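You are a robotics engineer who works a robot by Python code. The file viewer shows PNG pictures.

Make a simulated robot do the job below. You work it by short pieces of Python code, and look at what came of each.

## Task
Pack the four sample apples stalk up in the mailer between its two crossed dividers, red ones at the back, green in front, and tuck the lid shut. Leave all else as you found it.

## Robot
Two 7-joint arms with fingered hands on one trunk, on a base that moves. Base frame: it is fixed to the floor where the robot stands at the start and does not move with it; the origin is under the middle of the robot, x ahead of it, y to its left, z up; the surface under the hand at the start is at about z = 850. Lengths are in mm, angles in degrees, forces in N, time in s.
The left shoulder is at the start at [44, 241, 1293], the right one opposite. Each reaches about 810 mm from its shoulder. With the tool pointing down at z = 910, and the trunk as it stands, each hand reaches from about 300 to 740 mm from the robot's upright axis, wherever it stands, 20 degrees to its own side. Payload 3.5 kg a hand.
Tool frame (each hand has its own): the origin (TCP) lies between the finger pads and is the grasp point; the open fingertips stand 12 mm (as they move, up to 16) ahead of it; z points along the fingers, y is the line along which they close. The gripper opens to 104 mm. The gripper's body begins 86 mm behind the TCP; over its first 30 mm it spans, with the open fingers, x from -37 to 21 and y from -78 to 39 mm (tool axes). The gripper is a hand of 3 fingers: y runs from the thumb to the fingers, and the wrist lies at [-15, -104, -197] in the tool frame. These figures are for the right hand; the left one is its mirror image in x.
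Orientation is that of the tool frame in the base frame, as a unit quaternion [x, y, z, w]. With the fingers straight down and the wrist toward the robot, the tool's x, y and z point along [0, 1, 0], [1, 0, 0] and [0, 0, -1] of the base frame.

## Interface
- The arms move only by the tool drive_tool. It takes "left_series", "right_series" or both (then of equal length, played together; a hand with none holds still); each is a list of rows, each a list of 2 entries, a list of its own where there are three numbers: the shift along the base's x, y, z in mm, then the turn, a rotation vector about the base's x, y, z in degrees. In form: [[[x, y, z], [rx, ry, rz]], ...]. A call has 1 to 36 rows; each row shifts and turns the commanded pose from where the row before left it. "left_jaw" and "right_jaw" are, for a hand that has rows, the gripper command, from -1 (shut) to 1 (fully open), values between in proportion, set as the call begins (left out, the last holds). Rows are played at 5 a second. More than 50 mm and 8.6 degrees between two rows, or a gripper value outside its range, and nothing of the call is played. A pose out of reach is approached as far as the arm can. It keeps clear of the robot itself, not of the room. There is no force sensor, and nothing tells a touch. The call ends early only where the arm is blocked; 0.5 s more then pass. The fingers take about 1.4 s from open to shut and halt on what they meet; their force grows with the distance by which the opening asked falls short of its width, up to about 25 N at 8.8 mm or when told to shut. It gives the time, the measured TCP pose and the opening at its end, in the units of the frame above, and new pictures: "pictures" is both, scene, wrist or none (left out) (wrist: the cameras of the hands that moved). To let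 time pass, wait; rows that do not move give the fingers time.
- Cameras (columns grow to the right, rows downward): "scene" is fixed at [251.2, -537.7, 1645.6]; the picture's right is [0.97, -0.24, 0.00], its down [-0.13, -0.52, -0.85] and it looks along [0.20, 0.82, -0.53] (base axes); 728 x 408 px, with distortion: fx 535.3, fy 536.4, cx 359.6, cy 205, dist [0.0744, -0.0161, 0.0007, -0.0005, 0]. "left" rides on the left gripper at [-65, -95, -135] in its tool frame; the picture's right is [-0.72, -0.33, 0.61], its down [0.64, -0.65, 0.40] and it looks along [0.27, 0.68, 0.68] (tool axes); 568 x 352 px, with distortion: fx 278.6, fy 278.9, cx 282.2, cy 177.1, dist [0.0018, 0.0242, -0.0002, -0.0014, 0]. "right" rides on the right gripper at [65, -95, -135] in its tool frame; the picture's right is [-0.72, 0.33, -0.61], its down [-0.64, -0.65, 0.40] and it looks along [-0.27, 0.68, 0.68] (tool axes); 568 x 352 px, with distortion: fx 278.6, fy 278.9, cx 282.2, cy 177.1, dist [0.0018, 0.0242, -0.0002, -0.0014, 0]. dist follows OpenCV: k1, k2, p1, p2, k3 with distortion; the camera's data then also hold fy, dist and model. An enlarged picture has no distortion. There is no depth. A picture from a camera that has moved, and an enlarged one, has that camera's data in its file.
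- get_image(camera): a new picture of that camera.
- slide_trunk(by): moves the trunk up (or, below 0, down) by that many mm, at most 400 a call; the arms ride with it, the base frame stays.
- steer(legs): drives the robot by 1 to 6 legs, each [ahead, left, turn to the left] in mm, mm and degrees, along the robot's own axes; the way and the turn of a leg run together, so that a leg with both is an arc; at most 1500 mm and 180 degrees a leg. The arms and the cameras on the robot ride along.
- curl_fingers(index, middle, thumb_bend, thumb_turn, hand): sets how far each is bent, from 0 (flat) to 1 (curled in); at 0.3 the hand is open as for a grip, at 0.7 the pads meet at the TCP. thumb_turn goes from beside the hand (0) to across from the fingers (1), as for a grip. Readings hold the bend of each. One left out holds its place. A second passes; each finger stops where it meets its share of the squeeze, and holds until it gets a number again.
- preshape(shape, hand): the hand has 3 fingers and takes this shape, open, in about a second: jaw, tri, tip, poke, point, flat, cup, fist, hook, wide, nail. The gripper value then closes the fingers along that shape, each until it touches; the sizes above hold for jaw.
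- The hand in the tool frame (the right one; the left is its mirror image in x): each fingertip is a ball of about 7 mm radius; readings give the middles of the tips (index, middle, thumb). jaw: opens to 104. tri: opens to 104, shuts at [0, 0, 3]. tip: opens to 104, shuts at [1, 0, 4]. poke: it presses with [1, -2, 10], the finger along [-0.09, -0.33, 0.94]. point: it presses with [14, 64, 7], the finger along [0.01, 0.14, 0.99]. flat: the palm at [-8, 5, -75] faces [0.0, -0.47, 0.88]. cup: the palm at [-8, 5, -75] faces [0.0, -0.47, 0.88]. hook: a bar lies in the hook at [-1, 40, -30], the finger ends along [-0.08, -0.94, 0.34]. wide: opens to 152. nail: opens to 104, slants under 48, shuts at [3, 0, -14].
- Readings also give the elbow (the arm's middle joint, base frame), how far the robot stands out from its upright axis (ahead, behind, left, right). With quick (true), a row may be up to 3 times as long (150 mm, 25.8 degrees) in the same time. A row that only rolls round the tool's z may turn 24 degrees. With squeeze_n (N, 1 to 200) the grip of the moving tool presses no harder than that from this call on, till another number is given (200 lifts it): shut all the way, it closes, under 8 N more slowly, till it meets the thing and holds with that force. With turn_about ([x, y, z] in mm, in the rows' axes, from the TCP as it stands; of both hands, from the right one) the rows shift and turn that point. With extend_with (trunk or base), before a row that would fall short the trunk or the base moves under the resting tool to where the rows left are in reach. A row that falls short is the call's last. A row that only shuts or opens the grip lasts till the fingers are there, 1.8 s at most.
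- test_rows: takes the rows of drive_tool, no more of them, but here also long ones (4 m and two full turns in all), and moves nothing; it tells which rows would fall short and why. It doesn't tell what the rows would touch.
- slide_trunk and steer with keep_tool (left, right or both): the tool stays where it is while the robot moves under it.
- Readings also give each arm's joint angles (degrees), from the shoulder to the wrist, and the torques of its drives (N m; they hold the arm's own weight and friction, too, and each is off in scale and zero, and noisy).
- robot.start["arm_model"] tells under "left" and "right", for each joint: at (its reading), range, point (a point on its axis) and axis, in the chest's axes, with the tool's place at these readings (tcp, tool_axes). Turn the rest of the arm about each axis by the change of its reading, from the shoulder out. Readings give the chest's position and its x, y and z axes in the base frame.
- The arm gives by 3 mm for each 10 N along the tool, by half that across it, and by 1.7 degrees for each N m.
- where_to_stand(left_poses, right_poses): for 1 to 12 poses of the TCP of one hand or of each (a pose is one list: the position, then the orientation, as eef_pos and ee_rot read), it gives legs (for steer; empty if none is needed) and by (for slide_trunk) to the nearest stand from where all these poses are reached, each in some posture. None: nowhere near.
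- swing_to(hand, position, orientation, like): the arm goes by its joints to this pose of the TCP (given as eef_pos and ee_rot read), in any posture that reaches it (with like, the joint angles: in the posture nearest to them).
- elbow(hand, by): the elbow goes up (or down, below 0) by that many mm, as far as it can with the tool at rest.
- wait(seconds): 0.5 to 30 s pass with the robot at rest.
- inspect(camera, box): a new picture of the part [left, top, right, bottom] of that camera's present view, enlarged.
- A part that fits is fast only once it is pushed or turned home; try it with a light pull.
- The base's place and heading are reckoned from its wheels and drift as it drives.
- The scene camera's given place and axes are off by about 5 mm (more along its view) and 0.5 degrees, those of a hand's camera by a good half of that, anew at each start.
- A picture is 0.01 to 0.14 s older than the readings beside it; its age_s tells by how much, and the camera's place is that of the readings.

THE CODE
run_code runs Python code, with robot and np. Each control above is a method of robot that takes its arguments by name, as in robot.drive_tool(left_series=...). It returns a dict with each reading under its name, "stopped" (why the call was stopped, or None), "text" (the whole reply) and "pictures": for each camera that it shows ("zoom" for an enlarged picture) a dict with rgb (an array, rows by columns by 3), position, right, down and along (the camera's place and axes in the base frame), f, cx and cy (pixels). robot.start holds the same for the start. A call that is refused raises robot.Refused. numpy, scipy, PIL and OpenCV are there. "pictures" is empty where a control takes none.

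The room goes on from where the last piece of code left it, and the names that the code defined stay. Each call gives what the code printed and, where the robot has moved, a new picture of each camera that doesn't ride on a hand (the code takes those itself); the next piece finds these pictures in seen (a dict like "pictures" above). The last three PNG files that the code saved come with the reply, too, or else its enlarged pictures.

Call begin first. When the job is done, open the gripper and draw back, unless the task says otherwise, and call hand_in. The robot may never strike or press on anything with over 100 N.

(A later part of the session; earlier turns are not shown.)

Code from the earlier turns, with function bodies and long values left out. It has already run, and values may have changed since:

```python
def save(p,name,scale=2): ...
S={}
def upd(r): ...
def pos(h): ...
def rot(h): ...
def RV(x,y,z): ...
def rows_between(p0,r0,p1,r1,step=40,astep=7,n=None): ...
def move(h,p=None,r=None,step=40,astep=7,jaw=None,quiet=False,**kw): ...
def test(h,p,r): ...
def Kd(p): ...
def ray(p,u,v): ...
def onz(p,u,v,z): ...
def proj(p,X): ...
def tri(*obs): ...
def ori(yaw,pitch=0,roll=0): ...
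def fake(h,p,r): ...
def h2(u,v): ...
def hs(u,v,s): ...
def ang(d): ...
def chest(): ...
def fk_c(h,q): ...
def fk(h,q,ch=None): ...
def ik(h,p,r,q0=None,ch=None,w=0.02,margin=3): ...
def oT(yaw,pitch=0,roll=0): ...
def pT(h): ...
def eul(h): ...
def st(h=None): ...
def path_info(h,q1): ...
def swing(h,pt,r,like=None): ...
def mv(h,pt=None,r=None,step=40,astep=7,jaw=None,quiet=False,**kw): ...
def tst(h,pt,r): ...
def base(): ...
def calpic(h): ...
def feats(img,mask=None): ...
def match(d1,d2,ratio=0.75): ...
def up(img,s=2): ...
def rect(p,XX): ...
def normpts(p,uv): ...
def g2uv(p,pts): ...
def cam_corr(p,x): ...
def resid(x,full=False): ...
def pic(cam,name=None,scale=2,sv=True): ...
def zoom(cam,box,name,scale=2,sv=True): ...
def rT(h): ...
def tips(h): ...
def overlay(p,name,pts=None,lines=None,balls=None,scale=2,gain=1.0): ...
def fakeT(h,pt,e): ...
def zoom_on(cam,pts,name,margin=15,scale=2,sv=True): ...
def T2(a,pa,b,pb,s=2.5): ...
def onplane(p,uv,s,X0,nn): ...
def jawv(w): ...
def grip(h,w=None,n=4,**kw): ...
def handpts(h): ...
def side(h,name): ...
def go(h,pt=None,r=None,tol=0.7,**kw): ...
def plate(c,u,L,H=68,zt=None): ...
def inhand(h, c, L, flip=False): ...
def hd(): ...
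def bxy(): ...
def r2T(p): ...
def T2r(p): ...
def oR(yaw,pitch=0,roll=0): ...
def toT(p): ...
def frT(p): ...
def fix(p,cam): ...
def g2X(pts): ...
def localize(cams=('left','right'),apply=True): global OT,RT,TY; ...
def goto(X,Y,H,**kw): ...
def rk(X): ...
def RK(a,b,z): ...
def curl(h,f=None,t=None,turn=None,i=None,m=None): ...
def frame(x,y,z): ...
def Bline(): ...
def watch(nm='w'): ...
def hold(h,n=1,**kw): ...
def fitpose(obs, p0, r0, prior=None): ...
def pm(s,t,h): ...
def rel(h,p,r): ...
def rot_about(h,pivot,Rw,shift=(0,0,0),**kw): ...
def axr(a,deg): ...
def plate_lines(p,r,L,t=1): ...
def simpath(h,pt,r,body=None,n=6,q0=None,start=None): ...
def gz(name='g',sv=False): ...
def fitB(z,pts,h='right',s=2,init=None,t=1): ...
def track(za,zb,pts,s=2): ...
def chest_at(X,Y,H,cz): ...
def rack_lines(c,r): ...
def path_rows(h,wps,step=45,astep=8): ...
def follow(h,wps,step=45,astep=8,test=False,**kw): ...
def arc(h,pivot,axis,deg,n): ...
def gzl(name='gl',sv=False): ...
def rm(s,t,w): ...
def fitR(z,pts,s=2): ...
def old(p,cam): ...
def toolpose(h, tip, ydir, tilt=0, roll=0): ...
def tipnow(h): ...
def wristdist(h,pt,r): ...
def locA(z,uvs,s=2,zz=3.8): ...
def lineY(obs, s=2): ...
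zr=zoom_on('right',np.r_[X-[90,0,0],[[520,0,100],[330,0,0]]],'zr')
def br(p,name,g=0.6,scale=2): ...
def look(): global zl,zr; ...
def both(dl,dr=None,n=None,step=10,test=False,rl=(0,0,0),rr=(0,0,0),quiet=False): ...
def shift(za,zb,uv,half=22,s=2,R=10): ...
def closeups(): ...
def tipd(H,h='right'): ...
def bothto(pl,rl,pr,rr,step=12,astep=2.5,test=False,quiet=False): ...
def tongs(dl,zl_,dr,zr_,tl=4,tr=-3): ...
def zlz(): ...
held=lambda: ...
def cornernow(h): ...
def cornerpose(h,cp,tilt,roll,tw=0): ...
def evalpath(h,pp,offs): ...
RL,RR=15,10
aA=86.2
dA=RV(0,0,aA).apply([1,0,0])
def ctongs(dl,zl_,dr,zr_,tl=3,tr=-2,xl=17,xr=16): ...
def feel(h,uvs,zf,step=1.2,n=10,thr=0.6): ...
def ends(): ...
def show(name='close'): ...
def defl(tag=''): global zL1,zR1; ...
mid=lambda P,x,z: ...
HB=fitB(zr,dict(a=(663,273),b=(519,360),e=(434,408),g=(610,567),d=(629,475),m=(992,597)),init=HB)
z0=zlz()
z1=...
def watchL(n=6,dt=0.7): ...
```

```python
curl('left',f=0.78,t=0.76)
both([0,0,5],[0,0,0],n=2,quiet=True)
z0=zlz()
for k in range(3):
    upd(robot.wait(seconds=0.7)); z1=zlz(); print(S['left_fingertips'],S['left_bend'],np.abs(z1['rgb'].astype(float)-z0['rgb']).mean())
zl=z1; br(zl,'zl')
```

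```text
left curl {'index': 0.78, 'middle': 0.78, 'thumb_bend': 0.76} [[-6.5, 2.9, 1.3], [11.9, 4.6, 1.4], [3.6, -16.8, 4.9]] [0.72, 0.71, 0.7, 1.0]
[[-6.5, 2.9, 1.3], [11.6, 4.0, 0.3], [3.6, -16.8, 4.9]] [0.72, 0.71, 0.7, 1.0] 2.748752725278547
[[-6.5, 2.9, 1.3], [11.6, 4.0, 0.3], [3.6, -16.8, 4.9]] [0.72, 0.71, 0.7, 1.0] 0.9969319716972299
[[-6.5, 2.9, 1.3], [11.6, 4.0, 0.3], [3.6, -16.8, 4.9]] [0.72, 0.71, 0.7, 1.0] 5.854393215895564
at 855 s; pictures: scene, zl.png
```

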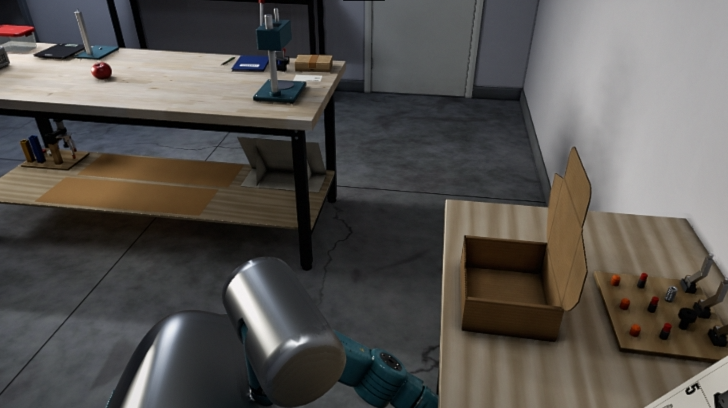

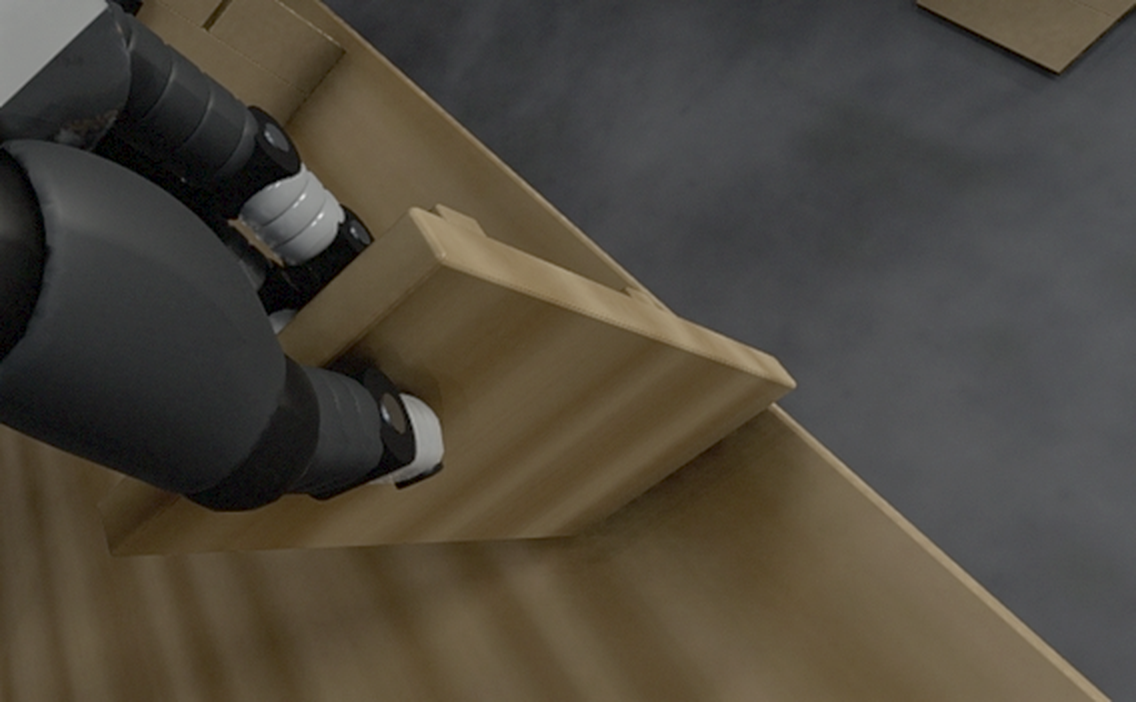

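```python
HR_=fitR(zl,dict(a=(442,261),a2=(412,207),b=(797,385),c=(572,537),d=(112,555))); tipd(HR_,'left'); print(tipnow('left')[0])
def preload(dl,dr,n=3,test=False):
    # turn each hand about its pinch so that the tool's tip is urged inward (left: -dA, right: +dA)
    out=[]
    for h,deg,inw in (('left',dl,-dA),('right',dr,dA)):
        ax=np.cross([0,0,-1.],inw); piv=tips(h); piv=(piv[2]+(piv[0]+piv[1])/2)/2
        Rw=axr(ax,deg); out+= [piv+Rw.apply(pT(h)-piv)-pT(h), Rw.as_rotvec(degrees=True)]
    both(out[0],out[2],n=n,rl=out[1],rr=out[3],quiet=True,test=test)
ims=[]
for k in range(3):
    preload(0,4); z1=gz(); print(np.round(eul('right'),1),S['right_fingertips'],S['right_bend'],S['right_joint torques']); ims.append(z1)
for i in (0,2): br(ims[i],'g%d'%i)
```

```text
fit rms 2.37 max 4.2
rack in hand: centre [-1.19  1.99 72.7 ] long [-0.1   0.1   0.99] width [-0.99 -0.01 -0.1 ] tip [-11.26  12.16 169.65]
tips (s along, n, w) [[-70.0, 8.3, 12.6], [-72.7, 9.6, -5.3], [-69.5, -11.6, 2.3]]
[[592.55 191.08 232.32]
 [549.92 199.65 233.48]
 [635.18 182.5  231.15]]
[93.9 -6.2  2.9] [[4.4, -8.0, -6.9], [-10.2, -14.0, -18.7], [0.7, -22.9, 3.7]] [0.77, 0.82, 0.58, 1.0] [9.12, 5.35, 3.71, 1.86, 0.53, -0.1, 0.13]
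[93.7 -2.2  2. ] [[4.4, -8.0, -6.9], [-9.4, -13.7, -19.8], [1.3, -23.0, 4.5]] [0.77, 0.82, 0.6, 1.0] [8.9, 5.44, 3.43, 2.34, 0.64, -0.01, 0.16]
[93.8  1.7  1.8] [[4.9, -7.8, -7.0], [-9.4, -13.7, -19.8], [1.3, -23.0, 4.5]] [0.77, 0.82, 0.6, 1.0] [9.22, 6.76, 3.03, 2.35, 0.53, -0.15, 0.25]
at 858 s; pictures: scene, g0.png, g2.png
```

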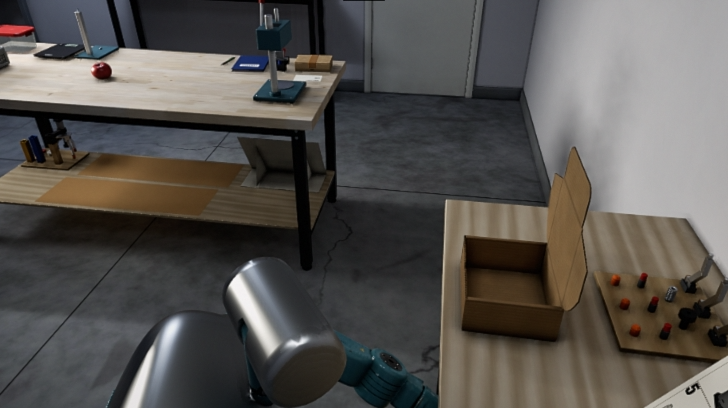

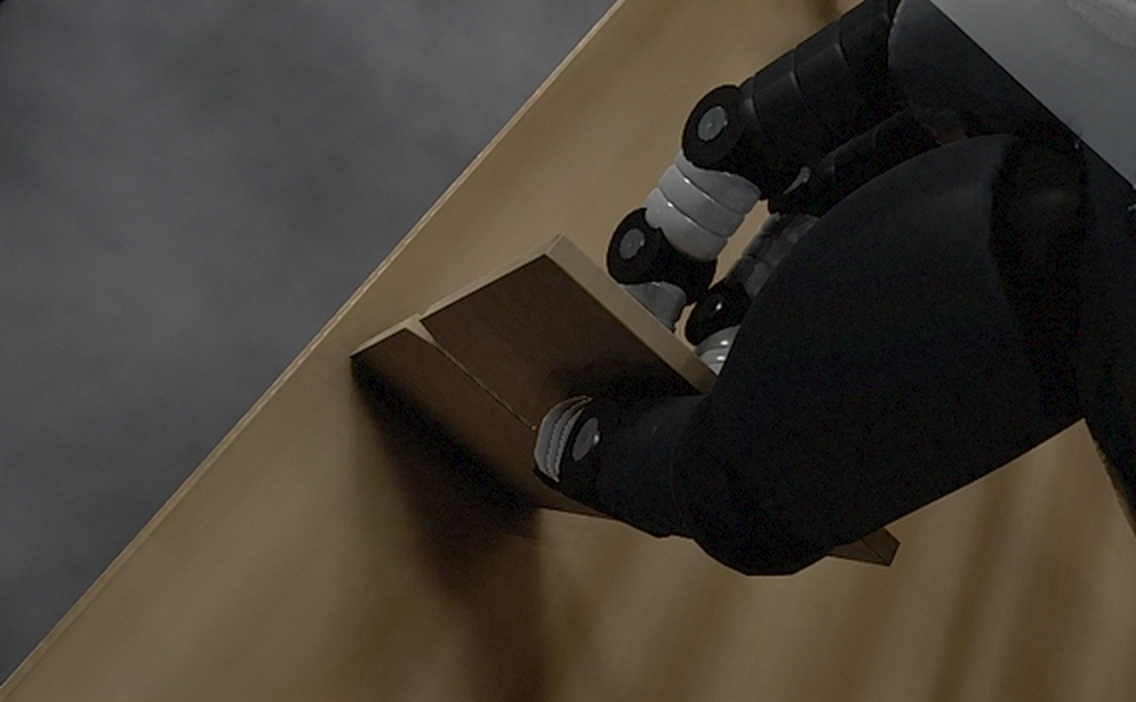

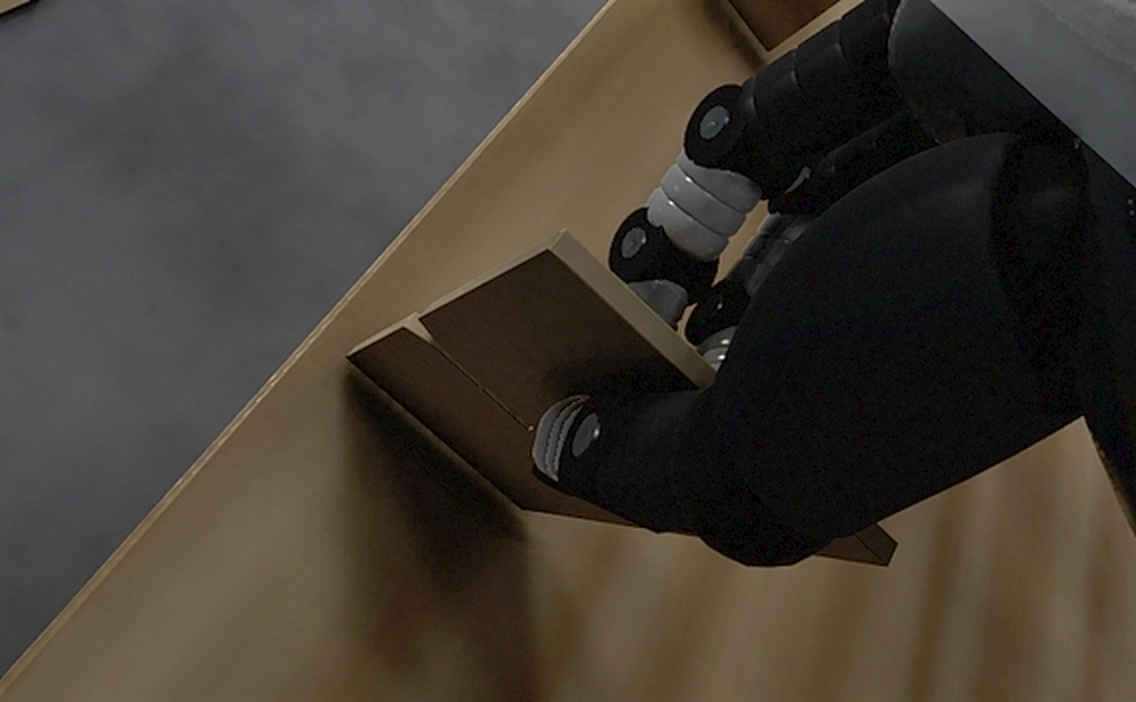

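```python
HB=fitB(ims[2],dict(a=(548,248),b=(419,318),e=(346,356),g=(524,508),d=(531,429),m=(887,566)),init=HB); tipd(HB)
tp,rp=tipnow('right'); print(tp,rp.apply([1,0,0]))
z0=gz()
for k in range(6):
    both([0,0,0],[0,0,-1.0],quiet=True); z1=gz(); s1=shift(z0,z1,(520,418),half=9); s2=shift(z0,z1,(880,552),half=8)
    print(np.round(tipnow('right')[0][:,2],1),s1,s2,S['right_joint torques'][:4])
    if max(np.hypot(*s1[:2]),np.hypot(*s2[:2]))>0.8: break
ims=[]
for k in range(3):
    both([0,0,0],dA*8+[0,0,(1.0,0.6,0.2)[k]],n=3,quiet=True); z1=gz(); ims.append(z1)
    print(S['right_fingertips'],S['right_bend'],S['right_joint torques'],shift(z0,z1,(425,325),half=9,R=30))
for i in (0,1,2): br(ims[i],'g%d'%i)
```

```text
fit rms 0.76 max 1.9
in hand: centre [-4.56 -5.92 40.56] long [-0.07  0.23  0.97] width [0.99 0.11 0.04] tip [-10.15  12.42 119.26]
tips (s along, n, w) [[-47.3, -8.3, 7.1], [-60.1, -7.0, -8.4], [-39.3, 8.7, 2.3]]
[[607.26 -77.08 226.89]
 [573.3  -75.46 226.56]
 [641.22 -78.69 227.22]] [ 0.02  0.26 -0.97]
[226.9 226.5 227.3] [0.03 0.03 0.98] [0.   0.07 1.  ] [9.98, 6.0, 2.7, 2.05]
[225.1 224.7 225.5] [0.01 0.02 0.98] [0.01 0.06 1.  ] [10.16, 6.0, 3.1, 2.48]
[223.9 223.5 224.3] [ 0.01 -0.03  0.97] [0.01 0.06 1.  ] [10.18, 5.93, 2.93, 2.47]
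[224.  223.6 224.4] [0.05 0.02 0.97] [0.01 0.06 0.99] [9.19, 6.4, 3.25, 2.53]
[223.5 223.1 223.9] [ 0.3  -0.55  0.71] [0.47 0.22 0.94] [9.0, 5.0, 2.58, 2.25]
[224.3 223.9 224.7] [ 0.5  -1.02  0.76] [1.13 0.35 0.95] [8.27, 5.02, 1.81, 1.85]
[[4.8, -8.8, -8.1], [-9.6, -14.0, -20.3], [1.2, -22.7, 4.8]] [0.77, 0.83, 0.68, 1.0] [8.49, 4.97, 2.23, 2.18, 0.19, -0.55, 0.15] [-3.01  3.24  0.94]
[[4.8, -8.8, -8.1], [-10.5, -14.7, -22.3], [0.9, -25.3, 4.1]] [0.78, 0.83, 0.59, 1.0] [9.85, 5.11, 3.08, 2.3, 0.56, -0.16, 0.09] [-2.49  3.9   0.81]
[[4.8, -8.8, -8.1], [-10.5, -14.7, -22.3], [0.0, -23.1, 3.9]] [0.77, 0.83, 0.6, 1.0] [9.94, 5.46, 2.53, 2.53, 0.49, -0.08, 0.26] [0.33 1.92 0.96]
at 864 s; pictures: scene, g0.png, g1.png, g2.png
```

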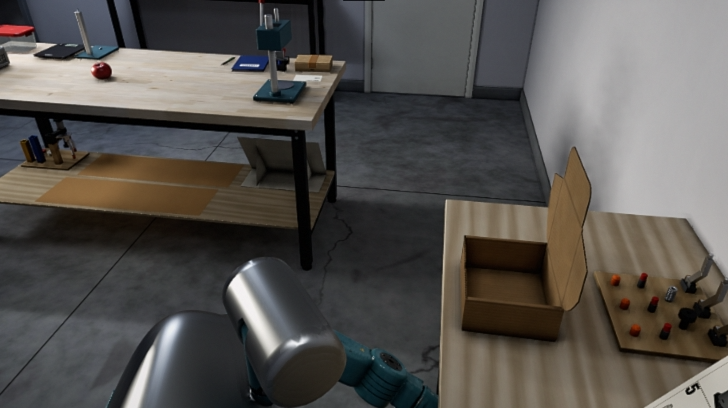

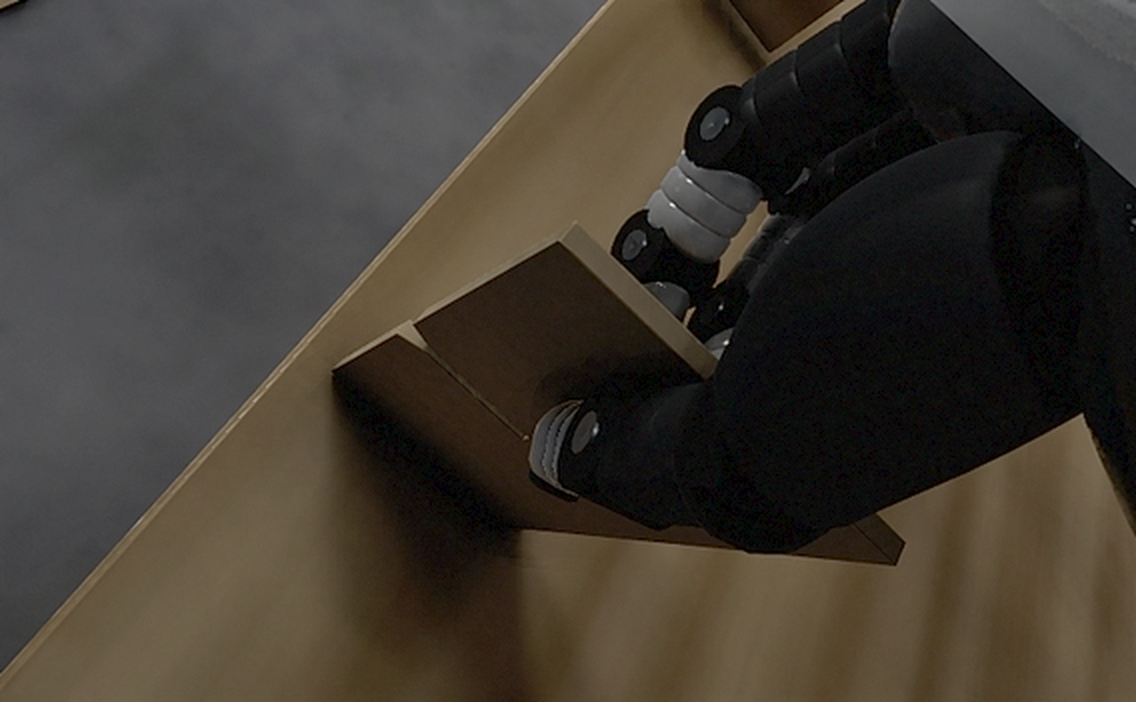

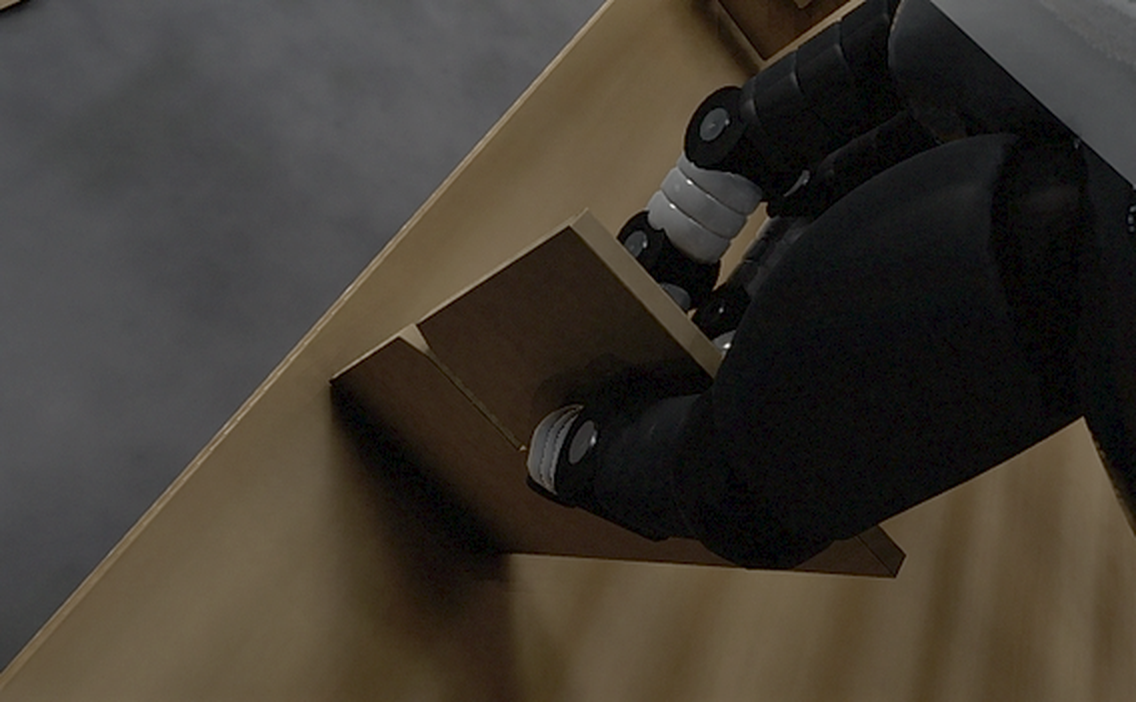

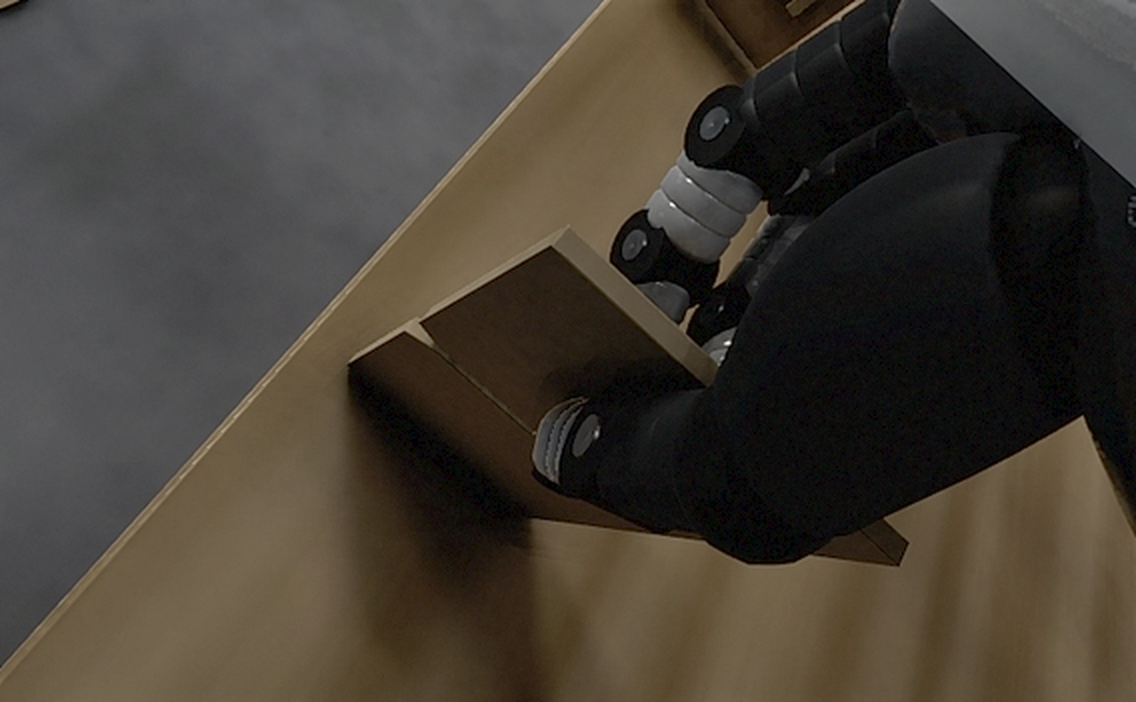

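```python
both([0,0,25],[0,0,30],quiet=True)
cA=cA0=np.array([314.,13.,0]); cAL=cA+[-4,2,0]
LS=toolpose('left',[600,120,250],aA+180,0,0); RS=toolpose('right',[605,-110,250],aA+180,0,0)
bothto(*mid(LS,440,258),*mid(RS,440,258),quiet=True); st()
bothto(*ctongs(115,160,115,160,tl=1,tr=-1),quiet=True); st()
bothto(*ctongs(115,50,115,50,tl=1,tr=-1),quiet=True); st()
look(); pr=pic('right',sv=False); br(pr,'right',g=0.5)
```

```text
left T [440.1 114.5 430. ] ypr [-93.2  -5.5   5.5] w 7.8 q [76, 18, -91, 96, 59, -51, -31] elb [321. 446. 697.] stop None
right T [441.9 -94.5 376.9] ypr [ 92.9 -12.7   3.9] w 4.0 q [31, 55, -46, 109, -119, 53, 136] elb [ 321. -359.  710.] stop None
left T [324.9 128.3 334.2] ypr [-86.8  -4.6  21.2] w 7.7 q [46, 28, -92, 102, 3, -39, -12] elb [180. 466. 627.] stop None
right T [331.8 -96.2 283.5] ypr [ 85.5 -13.1  -6. ] w 4.0 q [2, 42, -38, 103, -155, 34, 143] elb [ 203. -335.  673.] stop None
left T [327.8 131.8 221.6] ypr [-87.   -4.5  20.7] w 7.7 q [42, 16, -91, 69, -1, -17, -12] elb [183. 406. 609.] stop None
right T [332.9 -92.7 173.2] ypr [ 85.4 -13.5  -6.4] w 4.0 q [15, 29, -47, 68, -139, 17, 123] elb [ 224. -269.  626.] stop None
at 874 s; pictures: scene, zl.png, zr.png, right.png
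```

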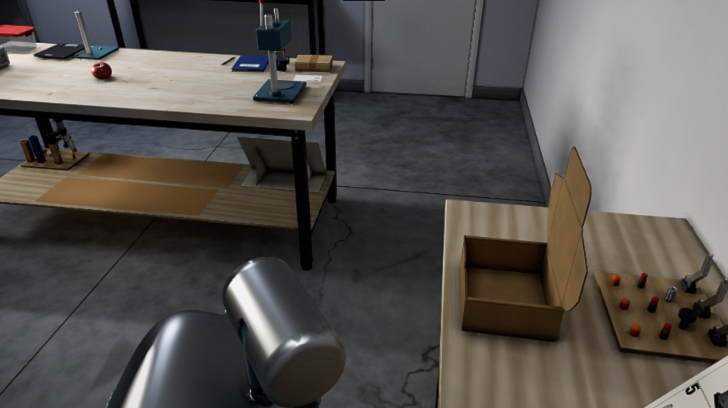

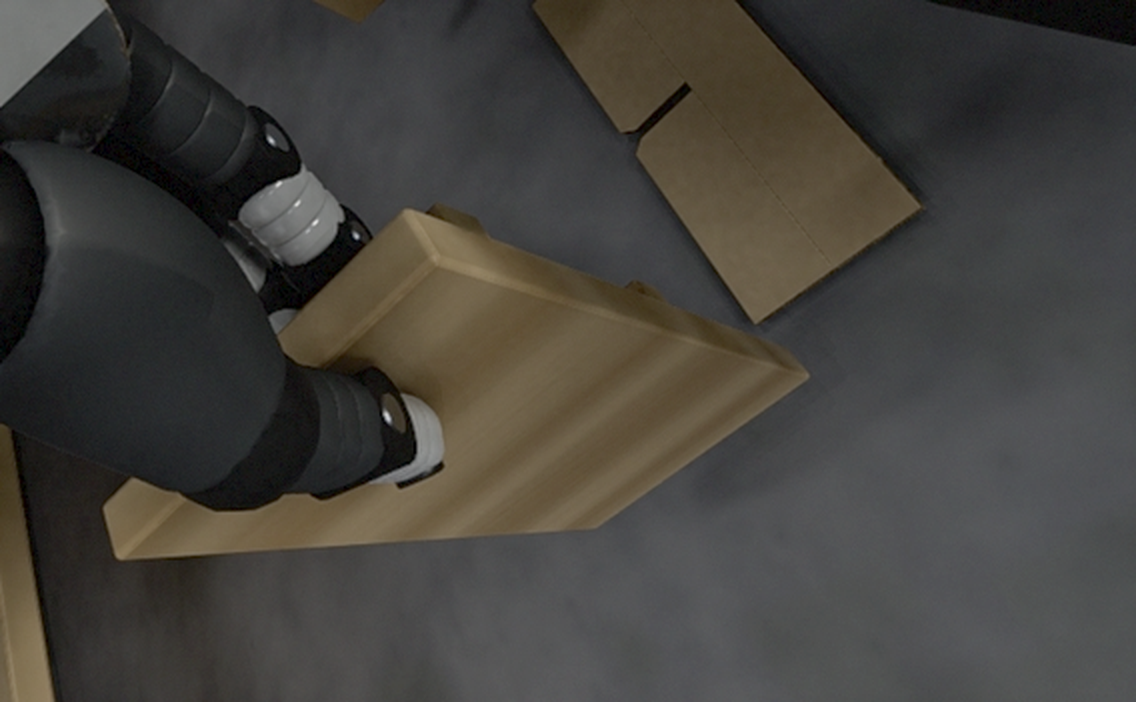

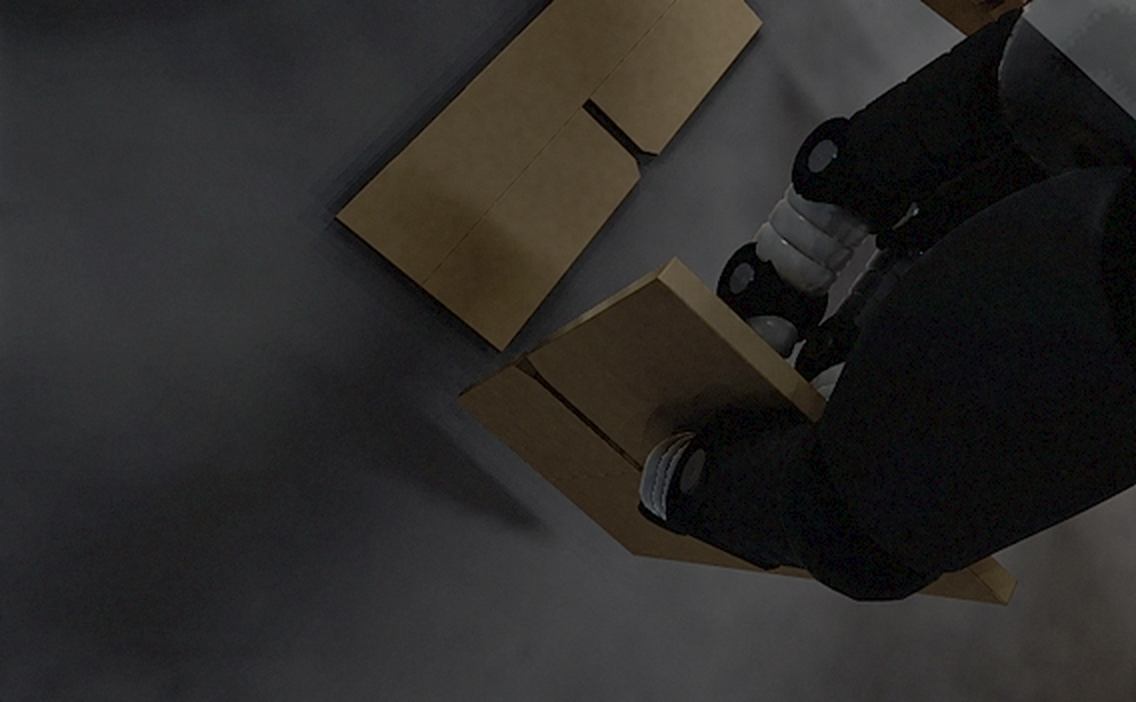

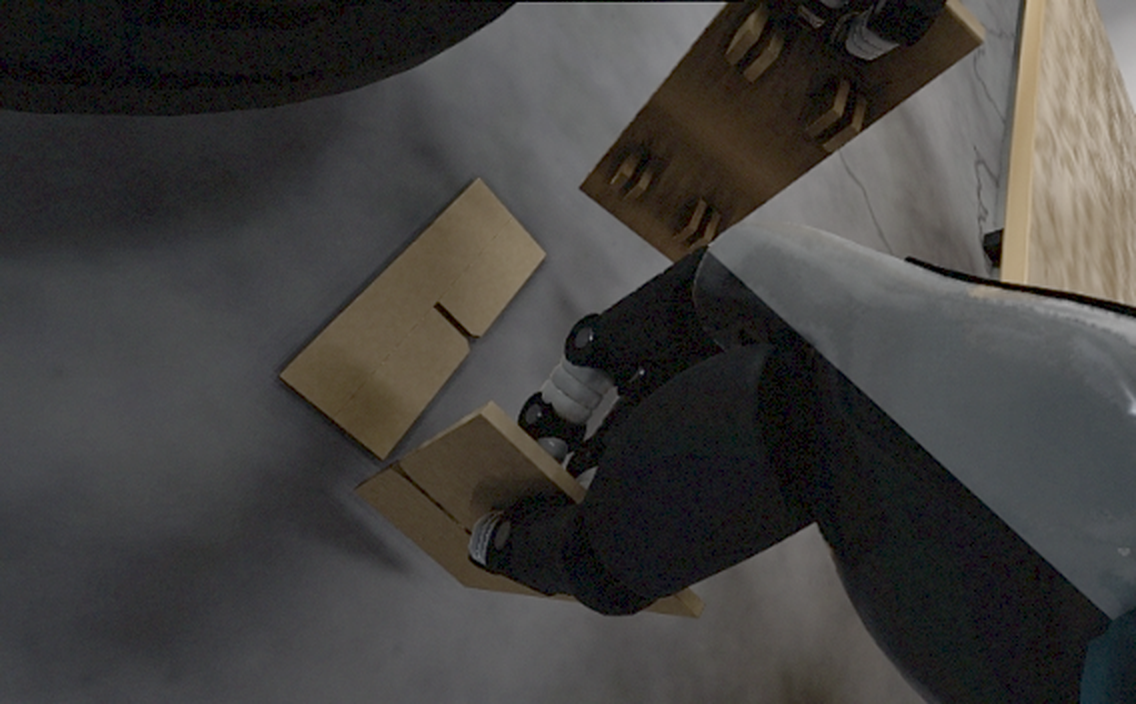

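```python
HR_=fitR(zl,dict(a=(437,259),a2=(408,208),b=(809,376),c=(596,528),d=(117,560)))
HB=fitB(zr,dict(a=(656,275),b=(527,355),e=(458,398),g=(633,553),m=(1008,605)),init=HB); tipd(HB)
XR=locA(zr,[(335,215),(501,349),(762,24)]); XL=locA(zl,[(922,206),(757,322),(533,6)])
print(np.linalg.norm(XR[0]-XR[1]),np.linalg.norm(XR[2]-XR[1]),np.linalg.norm(XL[0]-XL[1]),np.linalg.norm(XL[2]-XL[1]))
print(cornernow('left'),cornernow('right'))
```

```text
fit rms 1.59 max 3.4
rack in hand: centre [-3.54  1.44 71.43] long [-0.13  0.1   0.99] width [-0.99 -0.   -0.13] tip [-16.49  11.53 168.04]
fit rms 0.26 max 0.6
in hand: centre [-4.32 -5.84 39.46] long [-0.08  0.22  0.97] width [0.99 0.13 0.06] tip [-11.03  12.21 118.14]
tips (s along, n, w) [[-47.6, -7.1, 6.0], [-61.5, -6.4, -10.7], [-38.7, 8.9, 0.1]]
[[269.5  -73.64   3.8 ]
 [338.25 -78.69   3.8 ]
 [353.12 101.25   3.8 ]]
[[281.72 107.39   3.8 ]
 [350.04 102.09   3.8 ]
 [337.   -78.84   3.8 ]]
68.9361778391333 180.55678519315782 68.52779336078976 181.3912068359128
[329.49 130.15  48.46] [ 323.21 -102.37   50.92]
at 874 s; pictures: none, as the robot has not moved
```

```python
aA=85.6; dA=RV(0,0,aA).apply([1,0,0]); wA=RV(0,0,aA-90).apply([1,0,0])
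cA=cA0=np.array([311.0,14.4,0]); cAL=np.array([308.8,14.0,0])
def ctongs(dl,zl_,dr,zr_,tl=1,tr=-1,xl=17,xr=16):
    return (*cornerpose('left',cAL+dA*dl+wA*xl+[0,0,zl_],tl,RL,4),*cornerpose('right',cA-dA*dr+wA*xr+[0,0,zr_],tr,RR,-4))
bothto(*ctongs(95,9,95,7),step=8,quiet=True); bothto(*ctongs(95,9,95,7),quiet=True); st()
print('corners',cornernow('left'),cornernow('right'))
def feel(h,uvs,zf,step=1.0,n=10,thr=0.6,half=9):
    z0=zf()
    for k in range(n):
        both([0,0,-step if h=='left' else 0],[0,0,-step if h=='right' else 0],quiet=True)
        z1=zf(); ss=[shift(z0,z1,uv,half=half) for uv in uvs]
        print(h,np.round(cornernow(h),1),*ss,S[h+'_joint torques'][:4])
        if max(np.hypot(*s[:2]) for s in ss)>thr: return True
    return False
feel('right',[(425,325),(895,552)],gz,n=8)
feel('left',[(437,255),(122,545)],zlz,n=8)
show('c0')
```

```text
left T [325.7 109.4 182.6] ypr [-88.9  -5.   22.7] w 7.7 q [38, 6, -87, 48, -8, -6, -14] elb [177. 345. 598.] stop None
right T [330.9 -71.1 130.4] ypr [ 86.8 -12.7  -5.3] w 4.1 q [35, 23, -85, 45, -109, -1, 120] elb [ 295. -214.  609.] stop None
corners [333.2  109.01   9.6 ] [319.2  -79.13   8.18]
right [321.5 -79.7   5.5] [-0.04 -0.02  0.94] [0.01 0.03 0.99] [2.72, 2.87, 0.22, 0.88]
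right [320.2 -81.2   4.5] [-0.05 -0.03  0.95] [0.   0.   0.99] [3.3, 1.96, -0.05, 0.49]
right [320.2 -79.4   3.6] [-0.02 -0.02  0.95] [-0.   -0.01  0.99] [2.38, 3.53, 0.37, 0.97]
right [320.2 -78.8   3.1] [-0.03 -0.03  0.94] [-0.03  0.    0.99] [3.59, 2.0, -0.15, 0.45]
right [321.2 -79.7   2.3] [ 0.73 -0.19  0.87] [0.04 0.25 0.97] [2.33, 3.2, 0.03, 0.91]
left [333.1 109.5   7.5] [-0.01 -0.01  0.93] [ 0.06 -0.02  1.  ] [3.83, -3.47, 0.29, 3.35]
left [333.2 109.5   7.2] [ 0.03 -0.14  0.91] [ 0.02 -0.06  1.  ] [3.7, -3.5, 0.29, 3.43]
left [333.8 107.7   6.4] [ 0.02 -0.04  0.93] [0.06 0.01 1.  ] [3.98, -3.43, 0.27, 3.24]
left [332.6 107.3   4.3] [-0.22  0.08  0.91] [ 0.14 -0.03  0.99] [3.79, -3.55, 0.18, 3.31]
left [332.6 107.3   4. ] [-0.17  0.14  0.92] [ 0.08 -0.04  1.  ] [3.81, -3.57, 0.09, 3.32]
left [333.7 107.6   4.4] [-0.8   0.18  0.88] [-0.28 -0.08  0.99] [3.55, -1.97, -0.05, 3.06]
at 884 s; pictures: scene, c0.png
```

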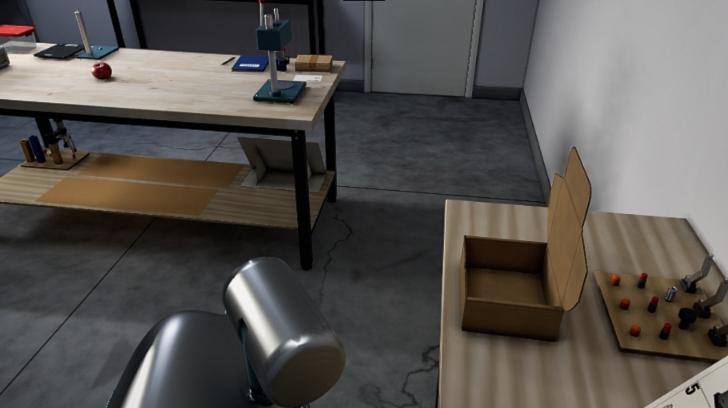

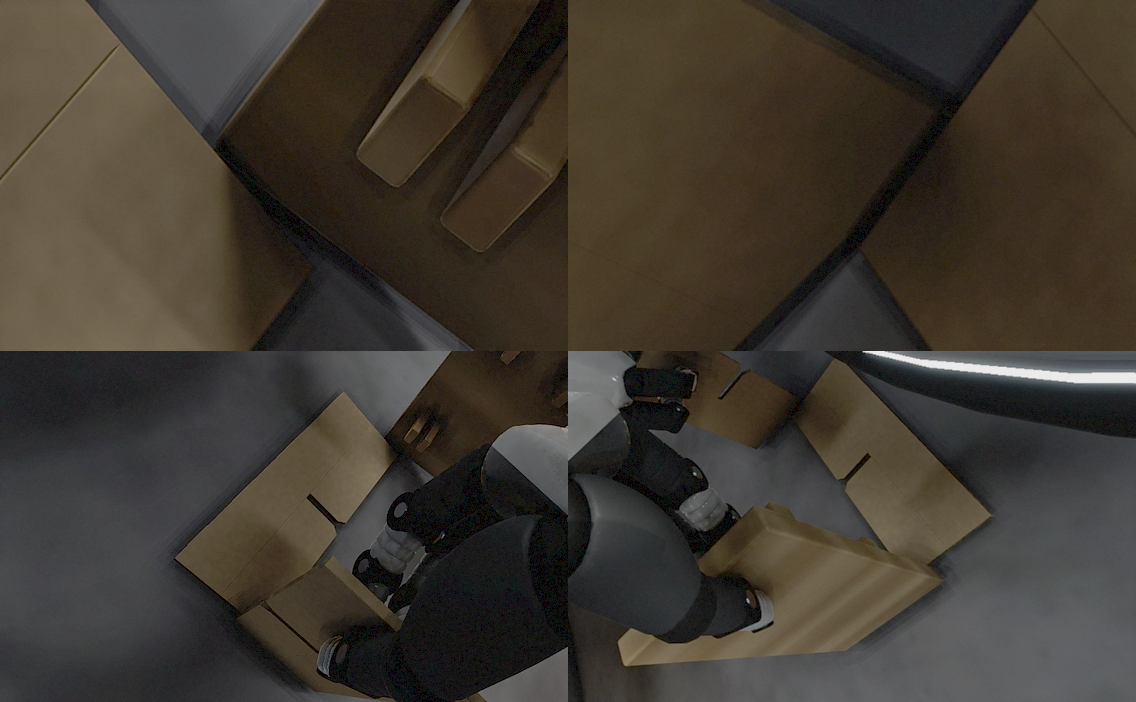

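```python
both([0,0,1.5],[0,0,1.3],quiet=True)
zL0=zlz(); zR0=gz()
def defl(tag=''):
    global zL1,zR1
    zL1=zlz(); zR1=gz()
    g=(cornernow('left')-cornernow('right'))@dA-182
    print(tag,'t %.1f gap %.1f'%(S['time'],g),'z',np.round([cornernow('left')[2],cornernow('right')[2]],1),'L',shift(zL0,zL1,(437,255),half=10,R=18),shift(zL0,zL1,(122,545),half=8,R=18),'R',shift(zR0,zR1,(425,325),half=9,R=18),shift(zR0,zR1,(895,552),half=9,R=18),S['right_bend'][2])
both(-dA*4.5,dA*3,step=2.5,quiet=True); defl('in')
both([0,0,-1.0],[0,0,-0.9],quiet=True); defl('down')
preload(3,3,n=4); defl('turn')
both(-dA*5,dA*5,step=2.5,quiet=True); defl('load'); st()
show('c0'); look()
```

```text
in t 885.0 gap 0.6 z [4.6 2.6] L [-0.17 -0.07  0.92] [-0.34 -0.94  0.98] R [-0.49  0.49  0.81] [ 0.06 -0.    0.99] 0.6
down t 885.3 gap 0.6 z [4.6 2.6] L [-0.22 -0.18  0.92] [-0.36 -0.97  0.98] R [-0.38  0.35  0.82] [ 0.03 -0.02  0.99] 0.6
turn t 886.5 gap -17.0 z [4.7 3.5] L [-0.28  0.18  0.84] [-2.98 -6.17  0.98] R [-2.09  8.    0.72] [ 0.87 -1.63  0.92] 0.68
load t 887.5 gap -25.6 z [4.7 2.4] L [-1.64 -0.28  0.86] [-4.1  -9.4   0.95] R [-2.69 10.76  0.68] [ 1.72 -3.36  0.91] 0.68
left T [324.8  98.7 177.5] ypr [-88.9  -2.   22.4] w 7.8 q [37, 3, -85, 42, -8, 0, -14] elb [180. 333. 597.] stop None
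right T [332.3 -64.5 124.9] ypr [86.5 -9.9 -5.4] w 5.0 q [42, 20, -107, 39, -110, -12, 140] elb [ 317. -193.  611.] stop None
at 888 s; pictures: scene, c0.png, zl.png, zr.png
```

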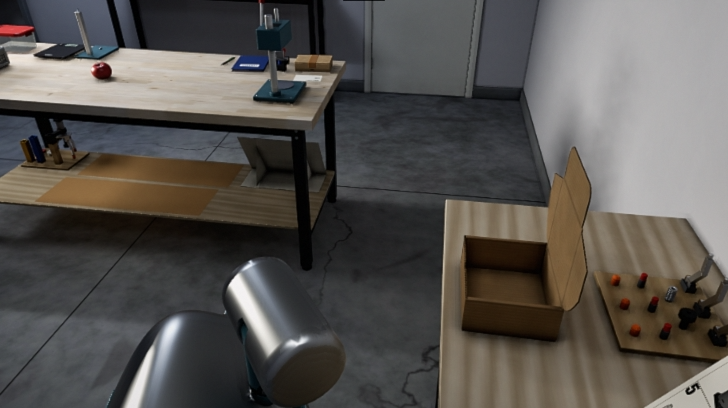

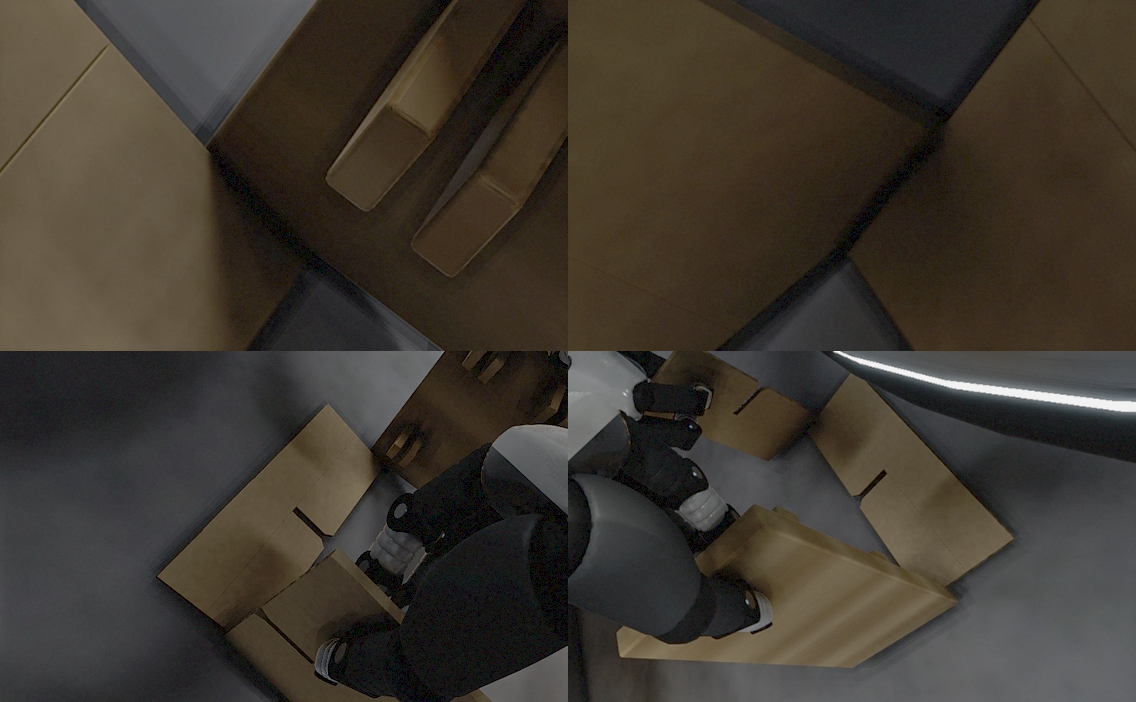

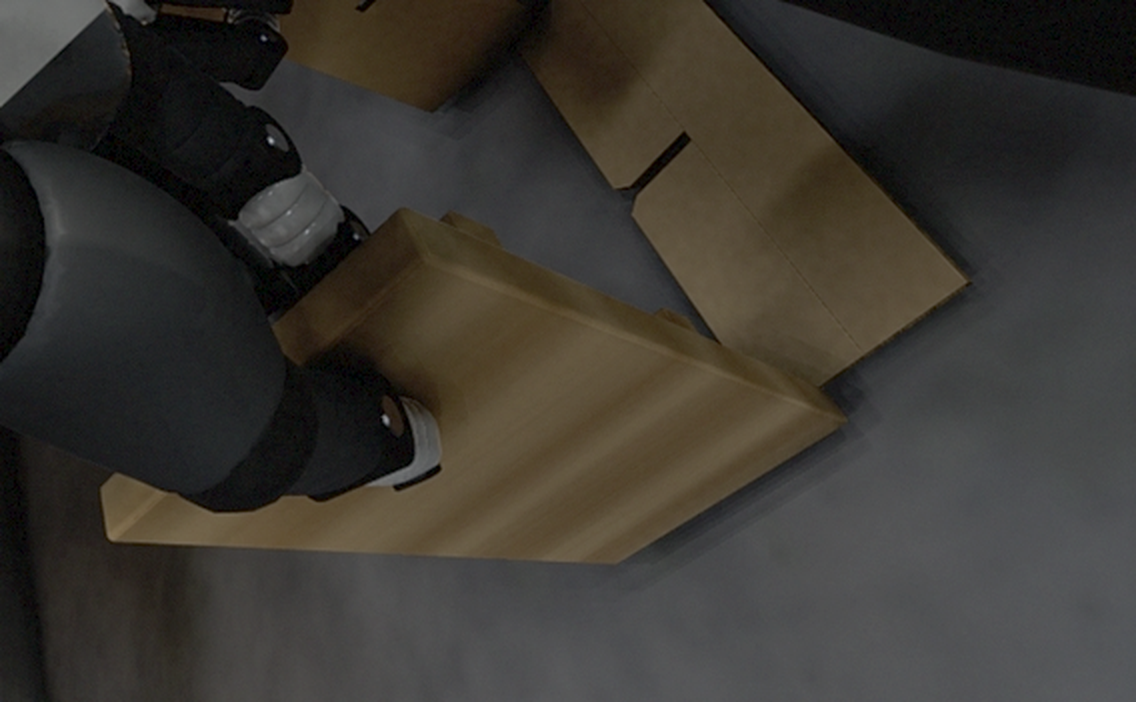

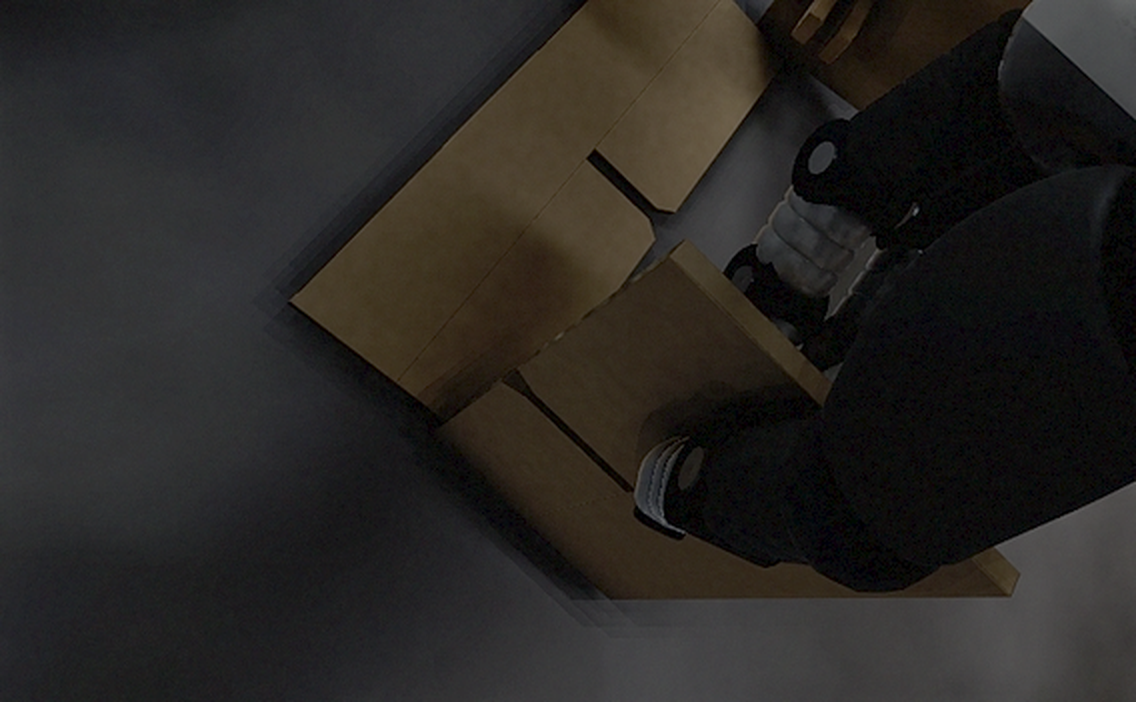

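```python
both([0,0,-1.0],[0,0,-0.7],quiet=True); defl('seat')
both([0,0,15],n=6,quiet=True); defl('15'); show('c0')
```

```text
seat t 888.0 gap -25.9 z [4.5 2.4] L [-2.48  1.35  0.76] [ -4.75 -10.29   0.95] R [-2.34 12.24  0.68] [ 3.52 -3.69  0.88] 0.68
15 t 889.6 gap -27.6 z [17.6 16.8] L [-2.51  2.86  0.77] [ 1.26 -1.38  0.98] R [-0.93  2.89  0.66] [1.91 0.86 0.96] 0.59
at 890 s; pictures: scene, c0.png
```

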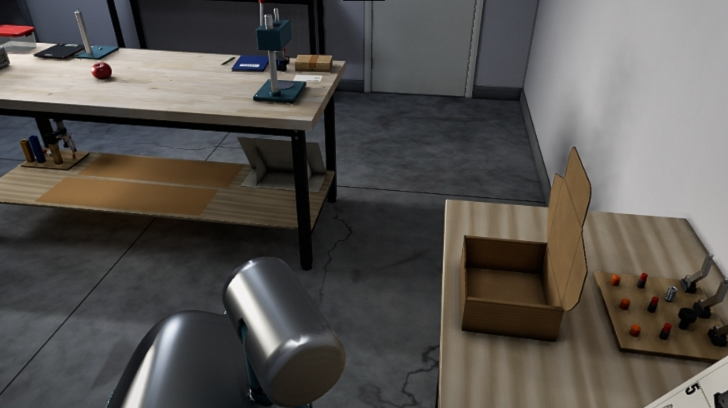

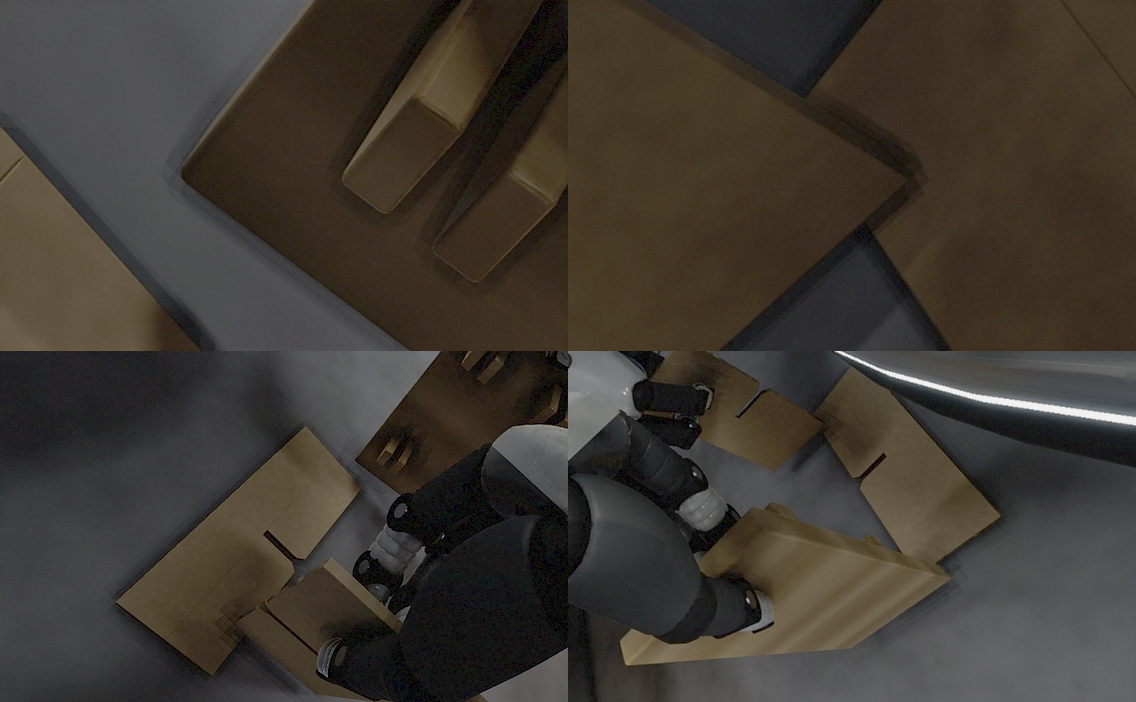

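```python
nm=dict(a=pm(-81,1,34),b=pm(-6.5,1,34),c=pm(6.5,1,34),e=pm(81,1,34),g=pm(81,1,-34),m=pm(-81,1,-34))
pts=dict(a=(667,256),b=(521,367),c=(501,382),e=(438,428),g=(610,599),m=(1012,596))
p,r=fitpose([(zr,nm[k],uv,2) for k,uv in pts.items()],pT('right')+rT('right').apply(HB[0]),rT('right')*HB[1])
def descr(p,r,L,w,t,inw):
    c0=p+r.apply([L,t,w]); c1=p+r.apply([L,t,w-30]); lg=r.apply([1,0,0])
    print('corner',c0,'edge 30 mm on: d_in %.1f dz %.1f'%((c1-c0)@inw,(c1-c0)[2]),'lean in %.1f'%np.degrees(np.arcsin(lg@inw)))
descr(p,r,81,34,-1.9,dA)
nm=dict(a=rm(-1,-1,1),a2=rm(-1,1,1),b=rm(1,-1,1),c=rm(1,-1,-1),d=rm(-1,-1,-1))
pts=dict(a=(430,260),a2=(400,207),b=(848,421),c=(616,564),d=(110,542))
p,r=fitpose([(zl,nm[k],uv,2) for k,uv in pts.items()],pT('left')+rT('left').apply(HR_[0]),rT('left')*HR_[1])
descr(p,r,98,43.5,4,-dA)
print(locA(zr,[(290,299)]),locA(zl,[(970,282)]))
look(); pr=pic('right',sv=False); br(pr,'right',g=0.5)
```

```text
fit rms 1.02 max 1.8
corner [322.28 -78.47   2.06] edge 30 mm on: d_in -3.6 dz 5.5 lean in -1.8
fit rms 2.09 max 4.0
corner [332.12 105.92   2.64] edge 30 mm on: d_in -1.3 dz 7.5 lean in -2.4
[[270.29 -74.7    3.8 ]]
[[280.82 106.27   3.8 ]]
[[270.29 -74.7    3.8 ]] [[280.82 106.27   3.8 ]]
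at 890 s; pictures: zl.png, zr.png, right.png
```

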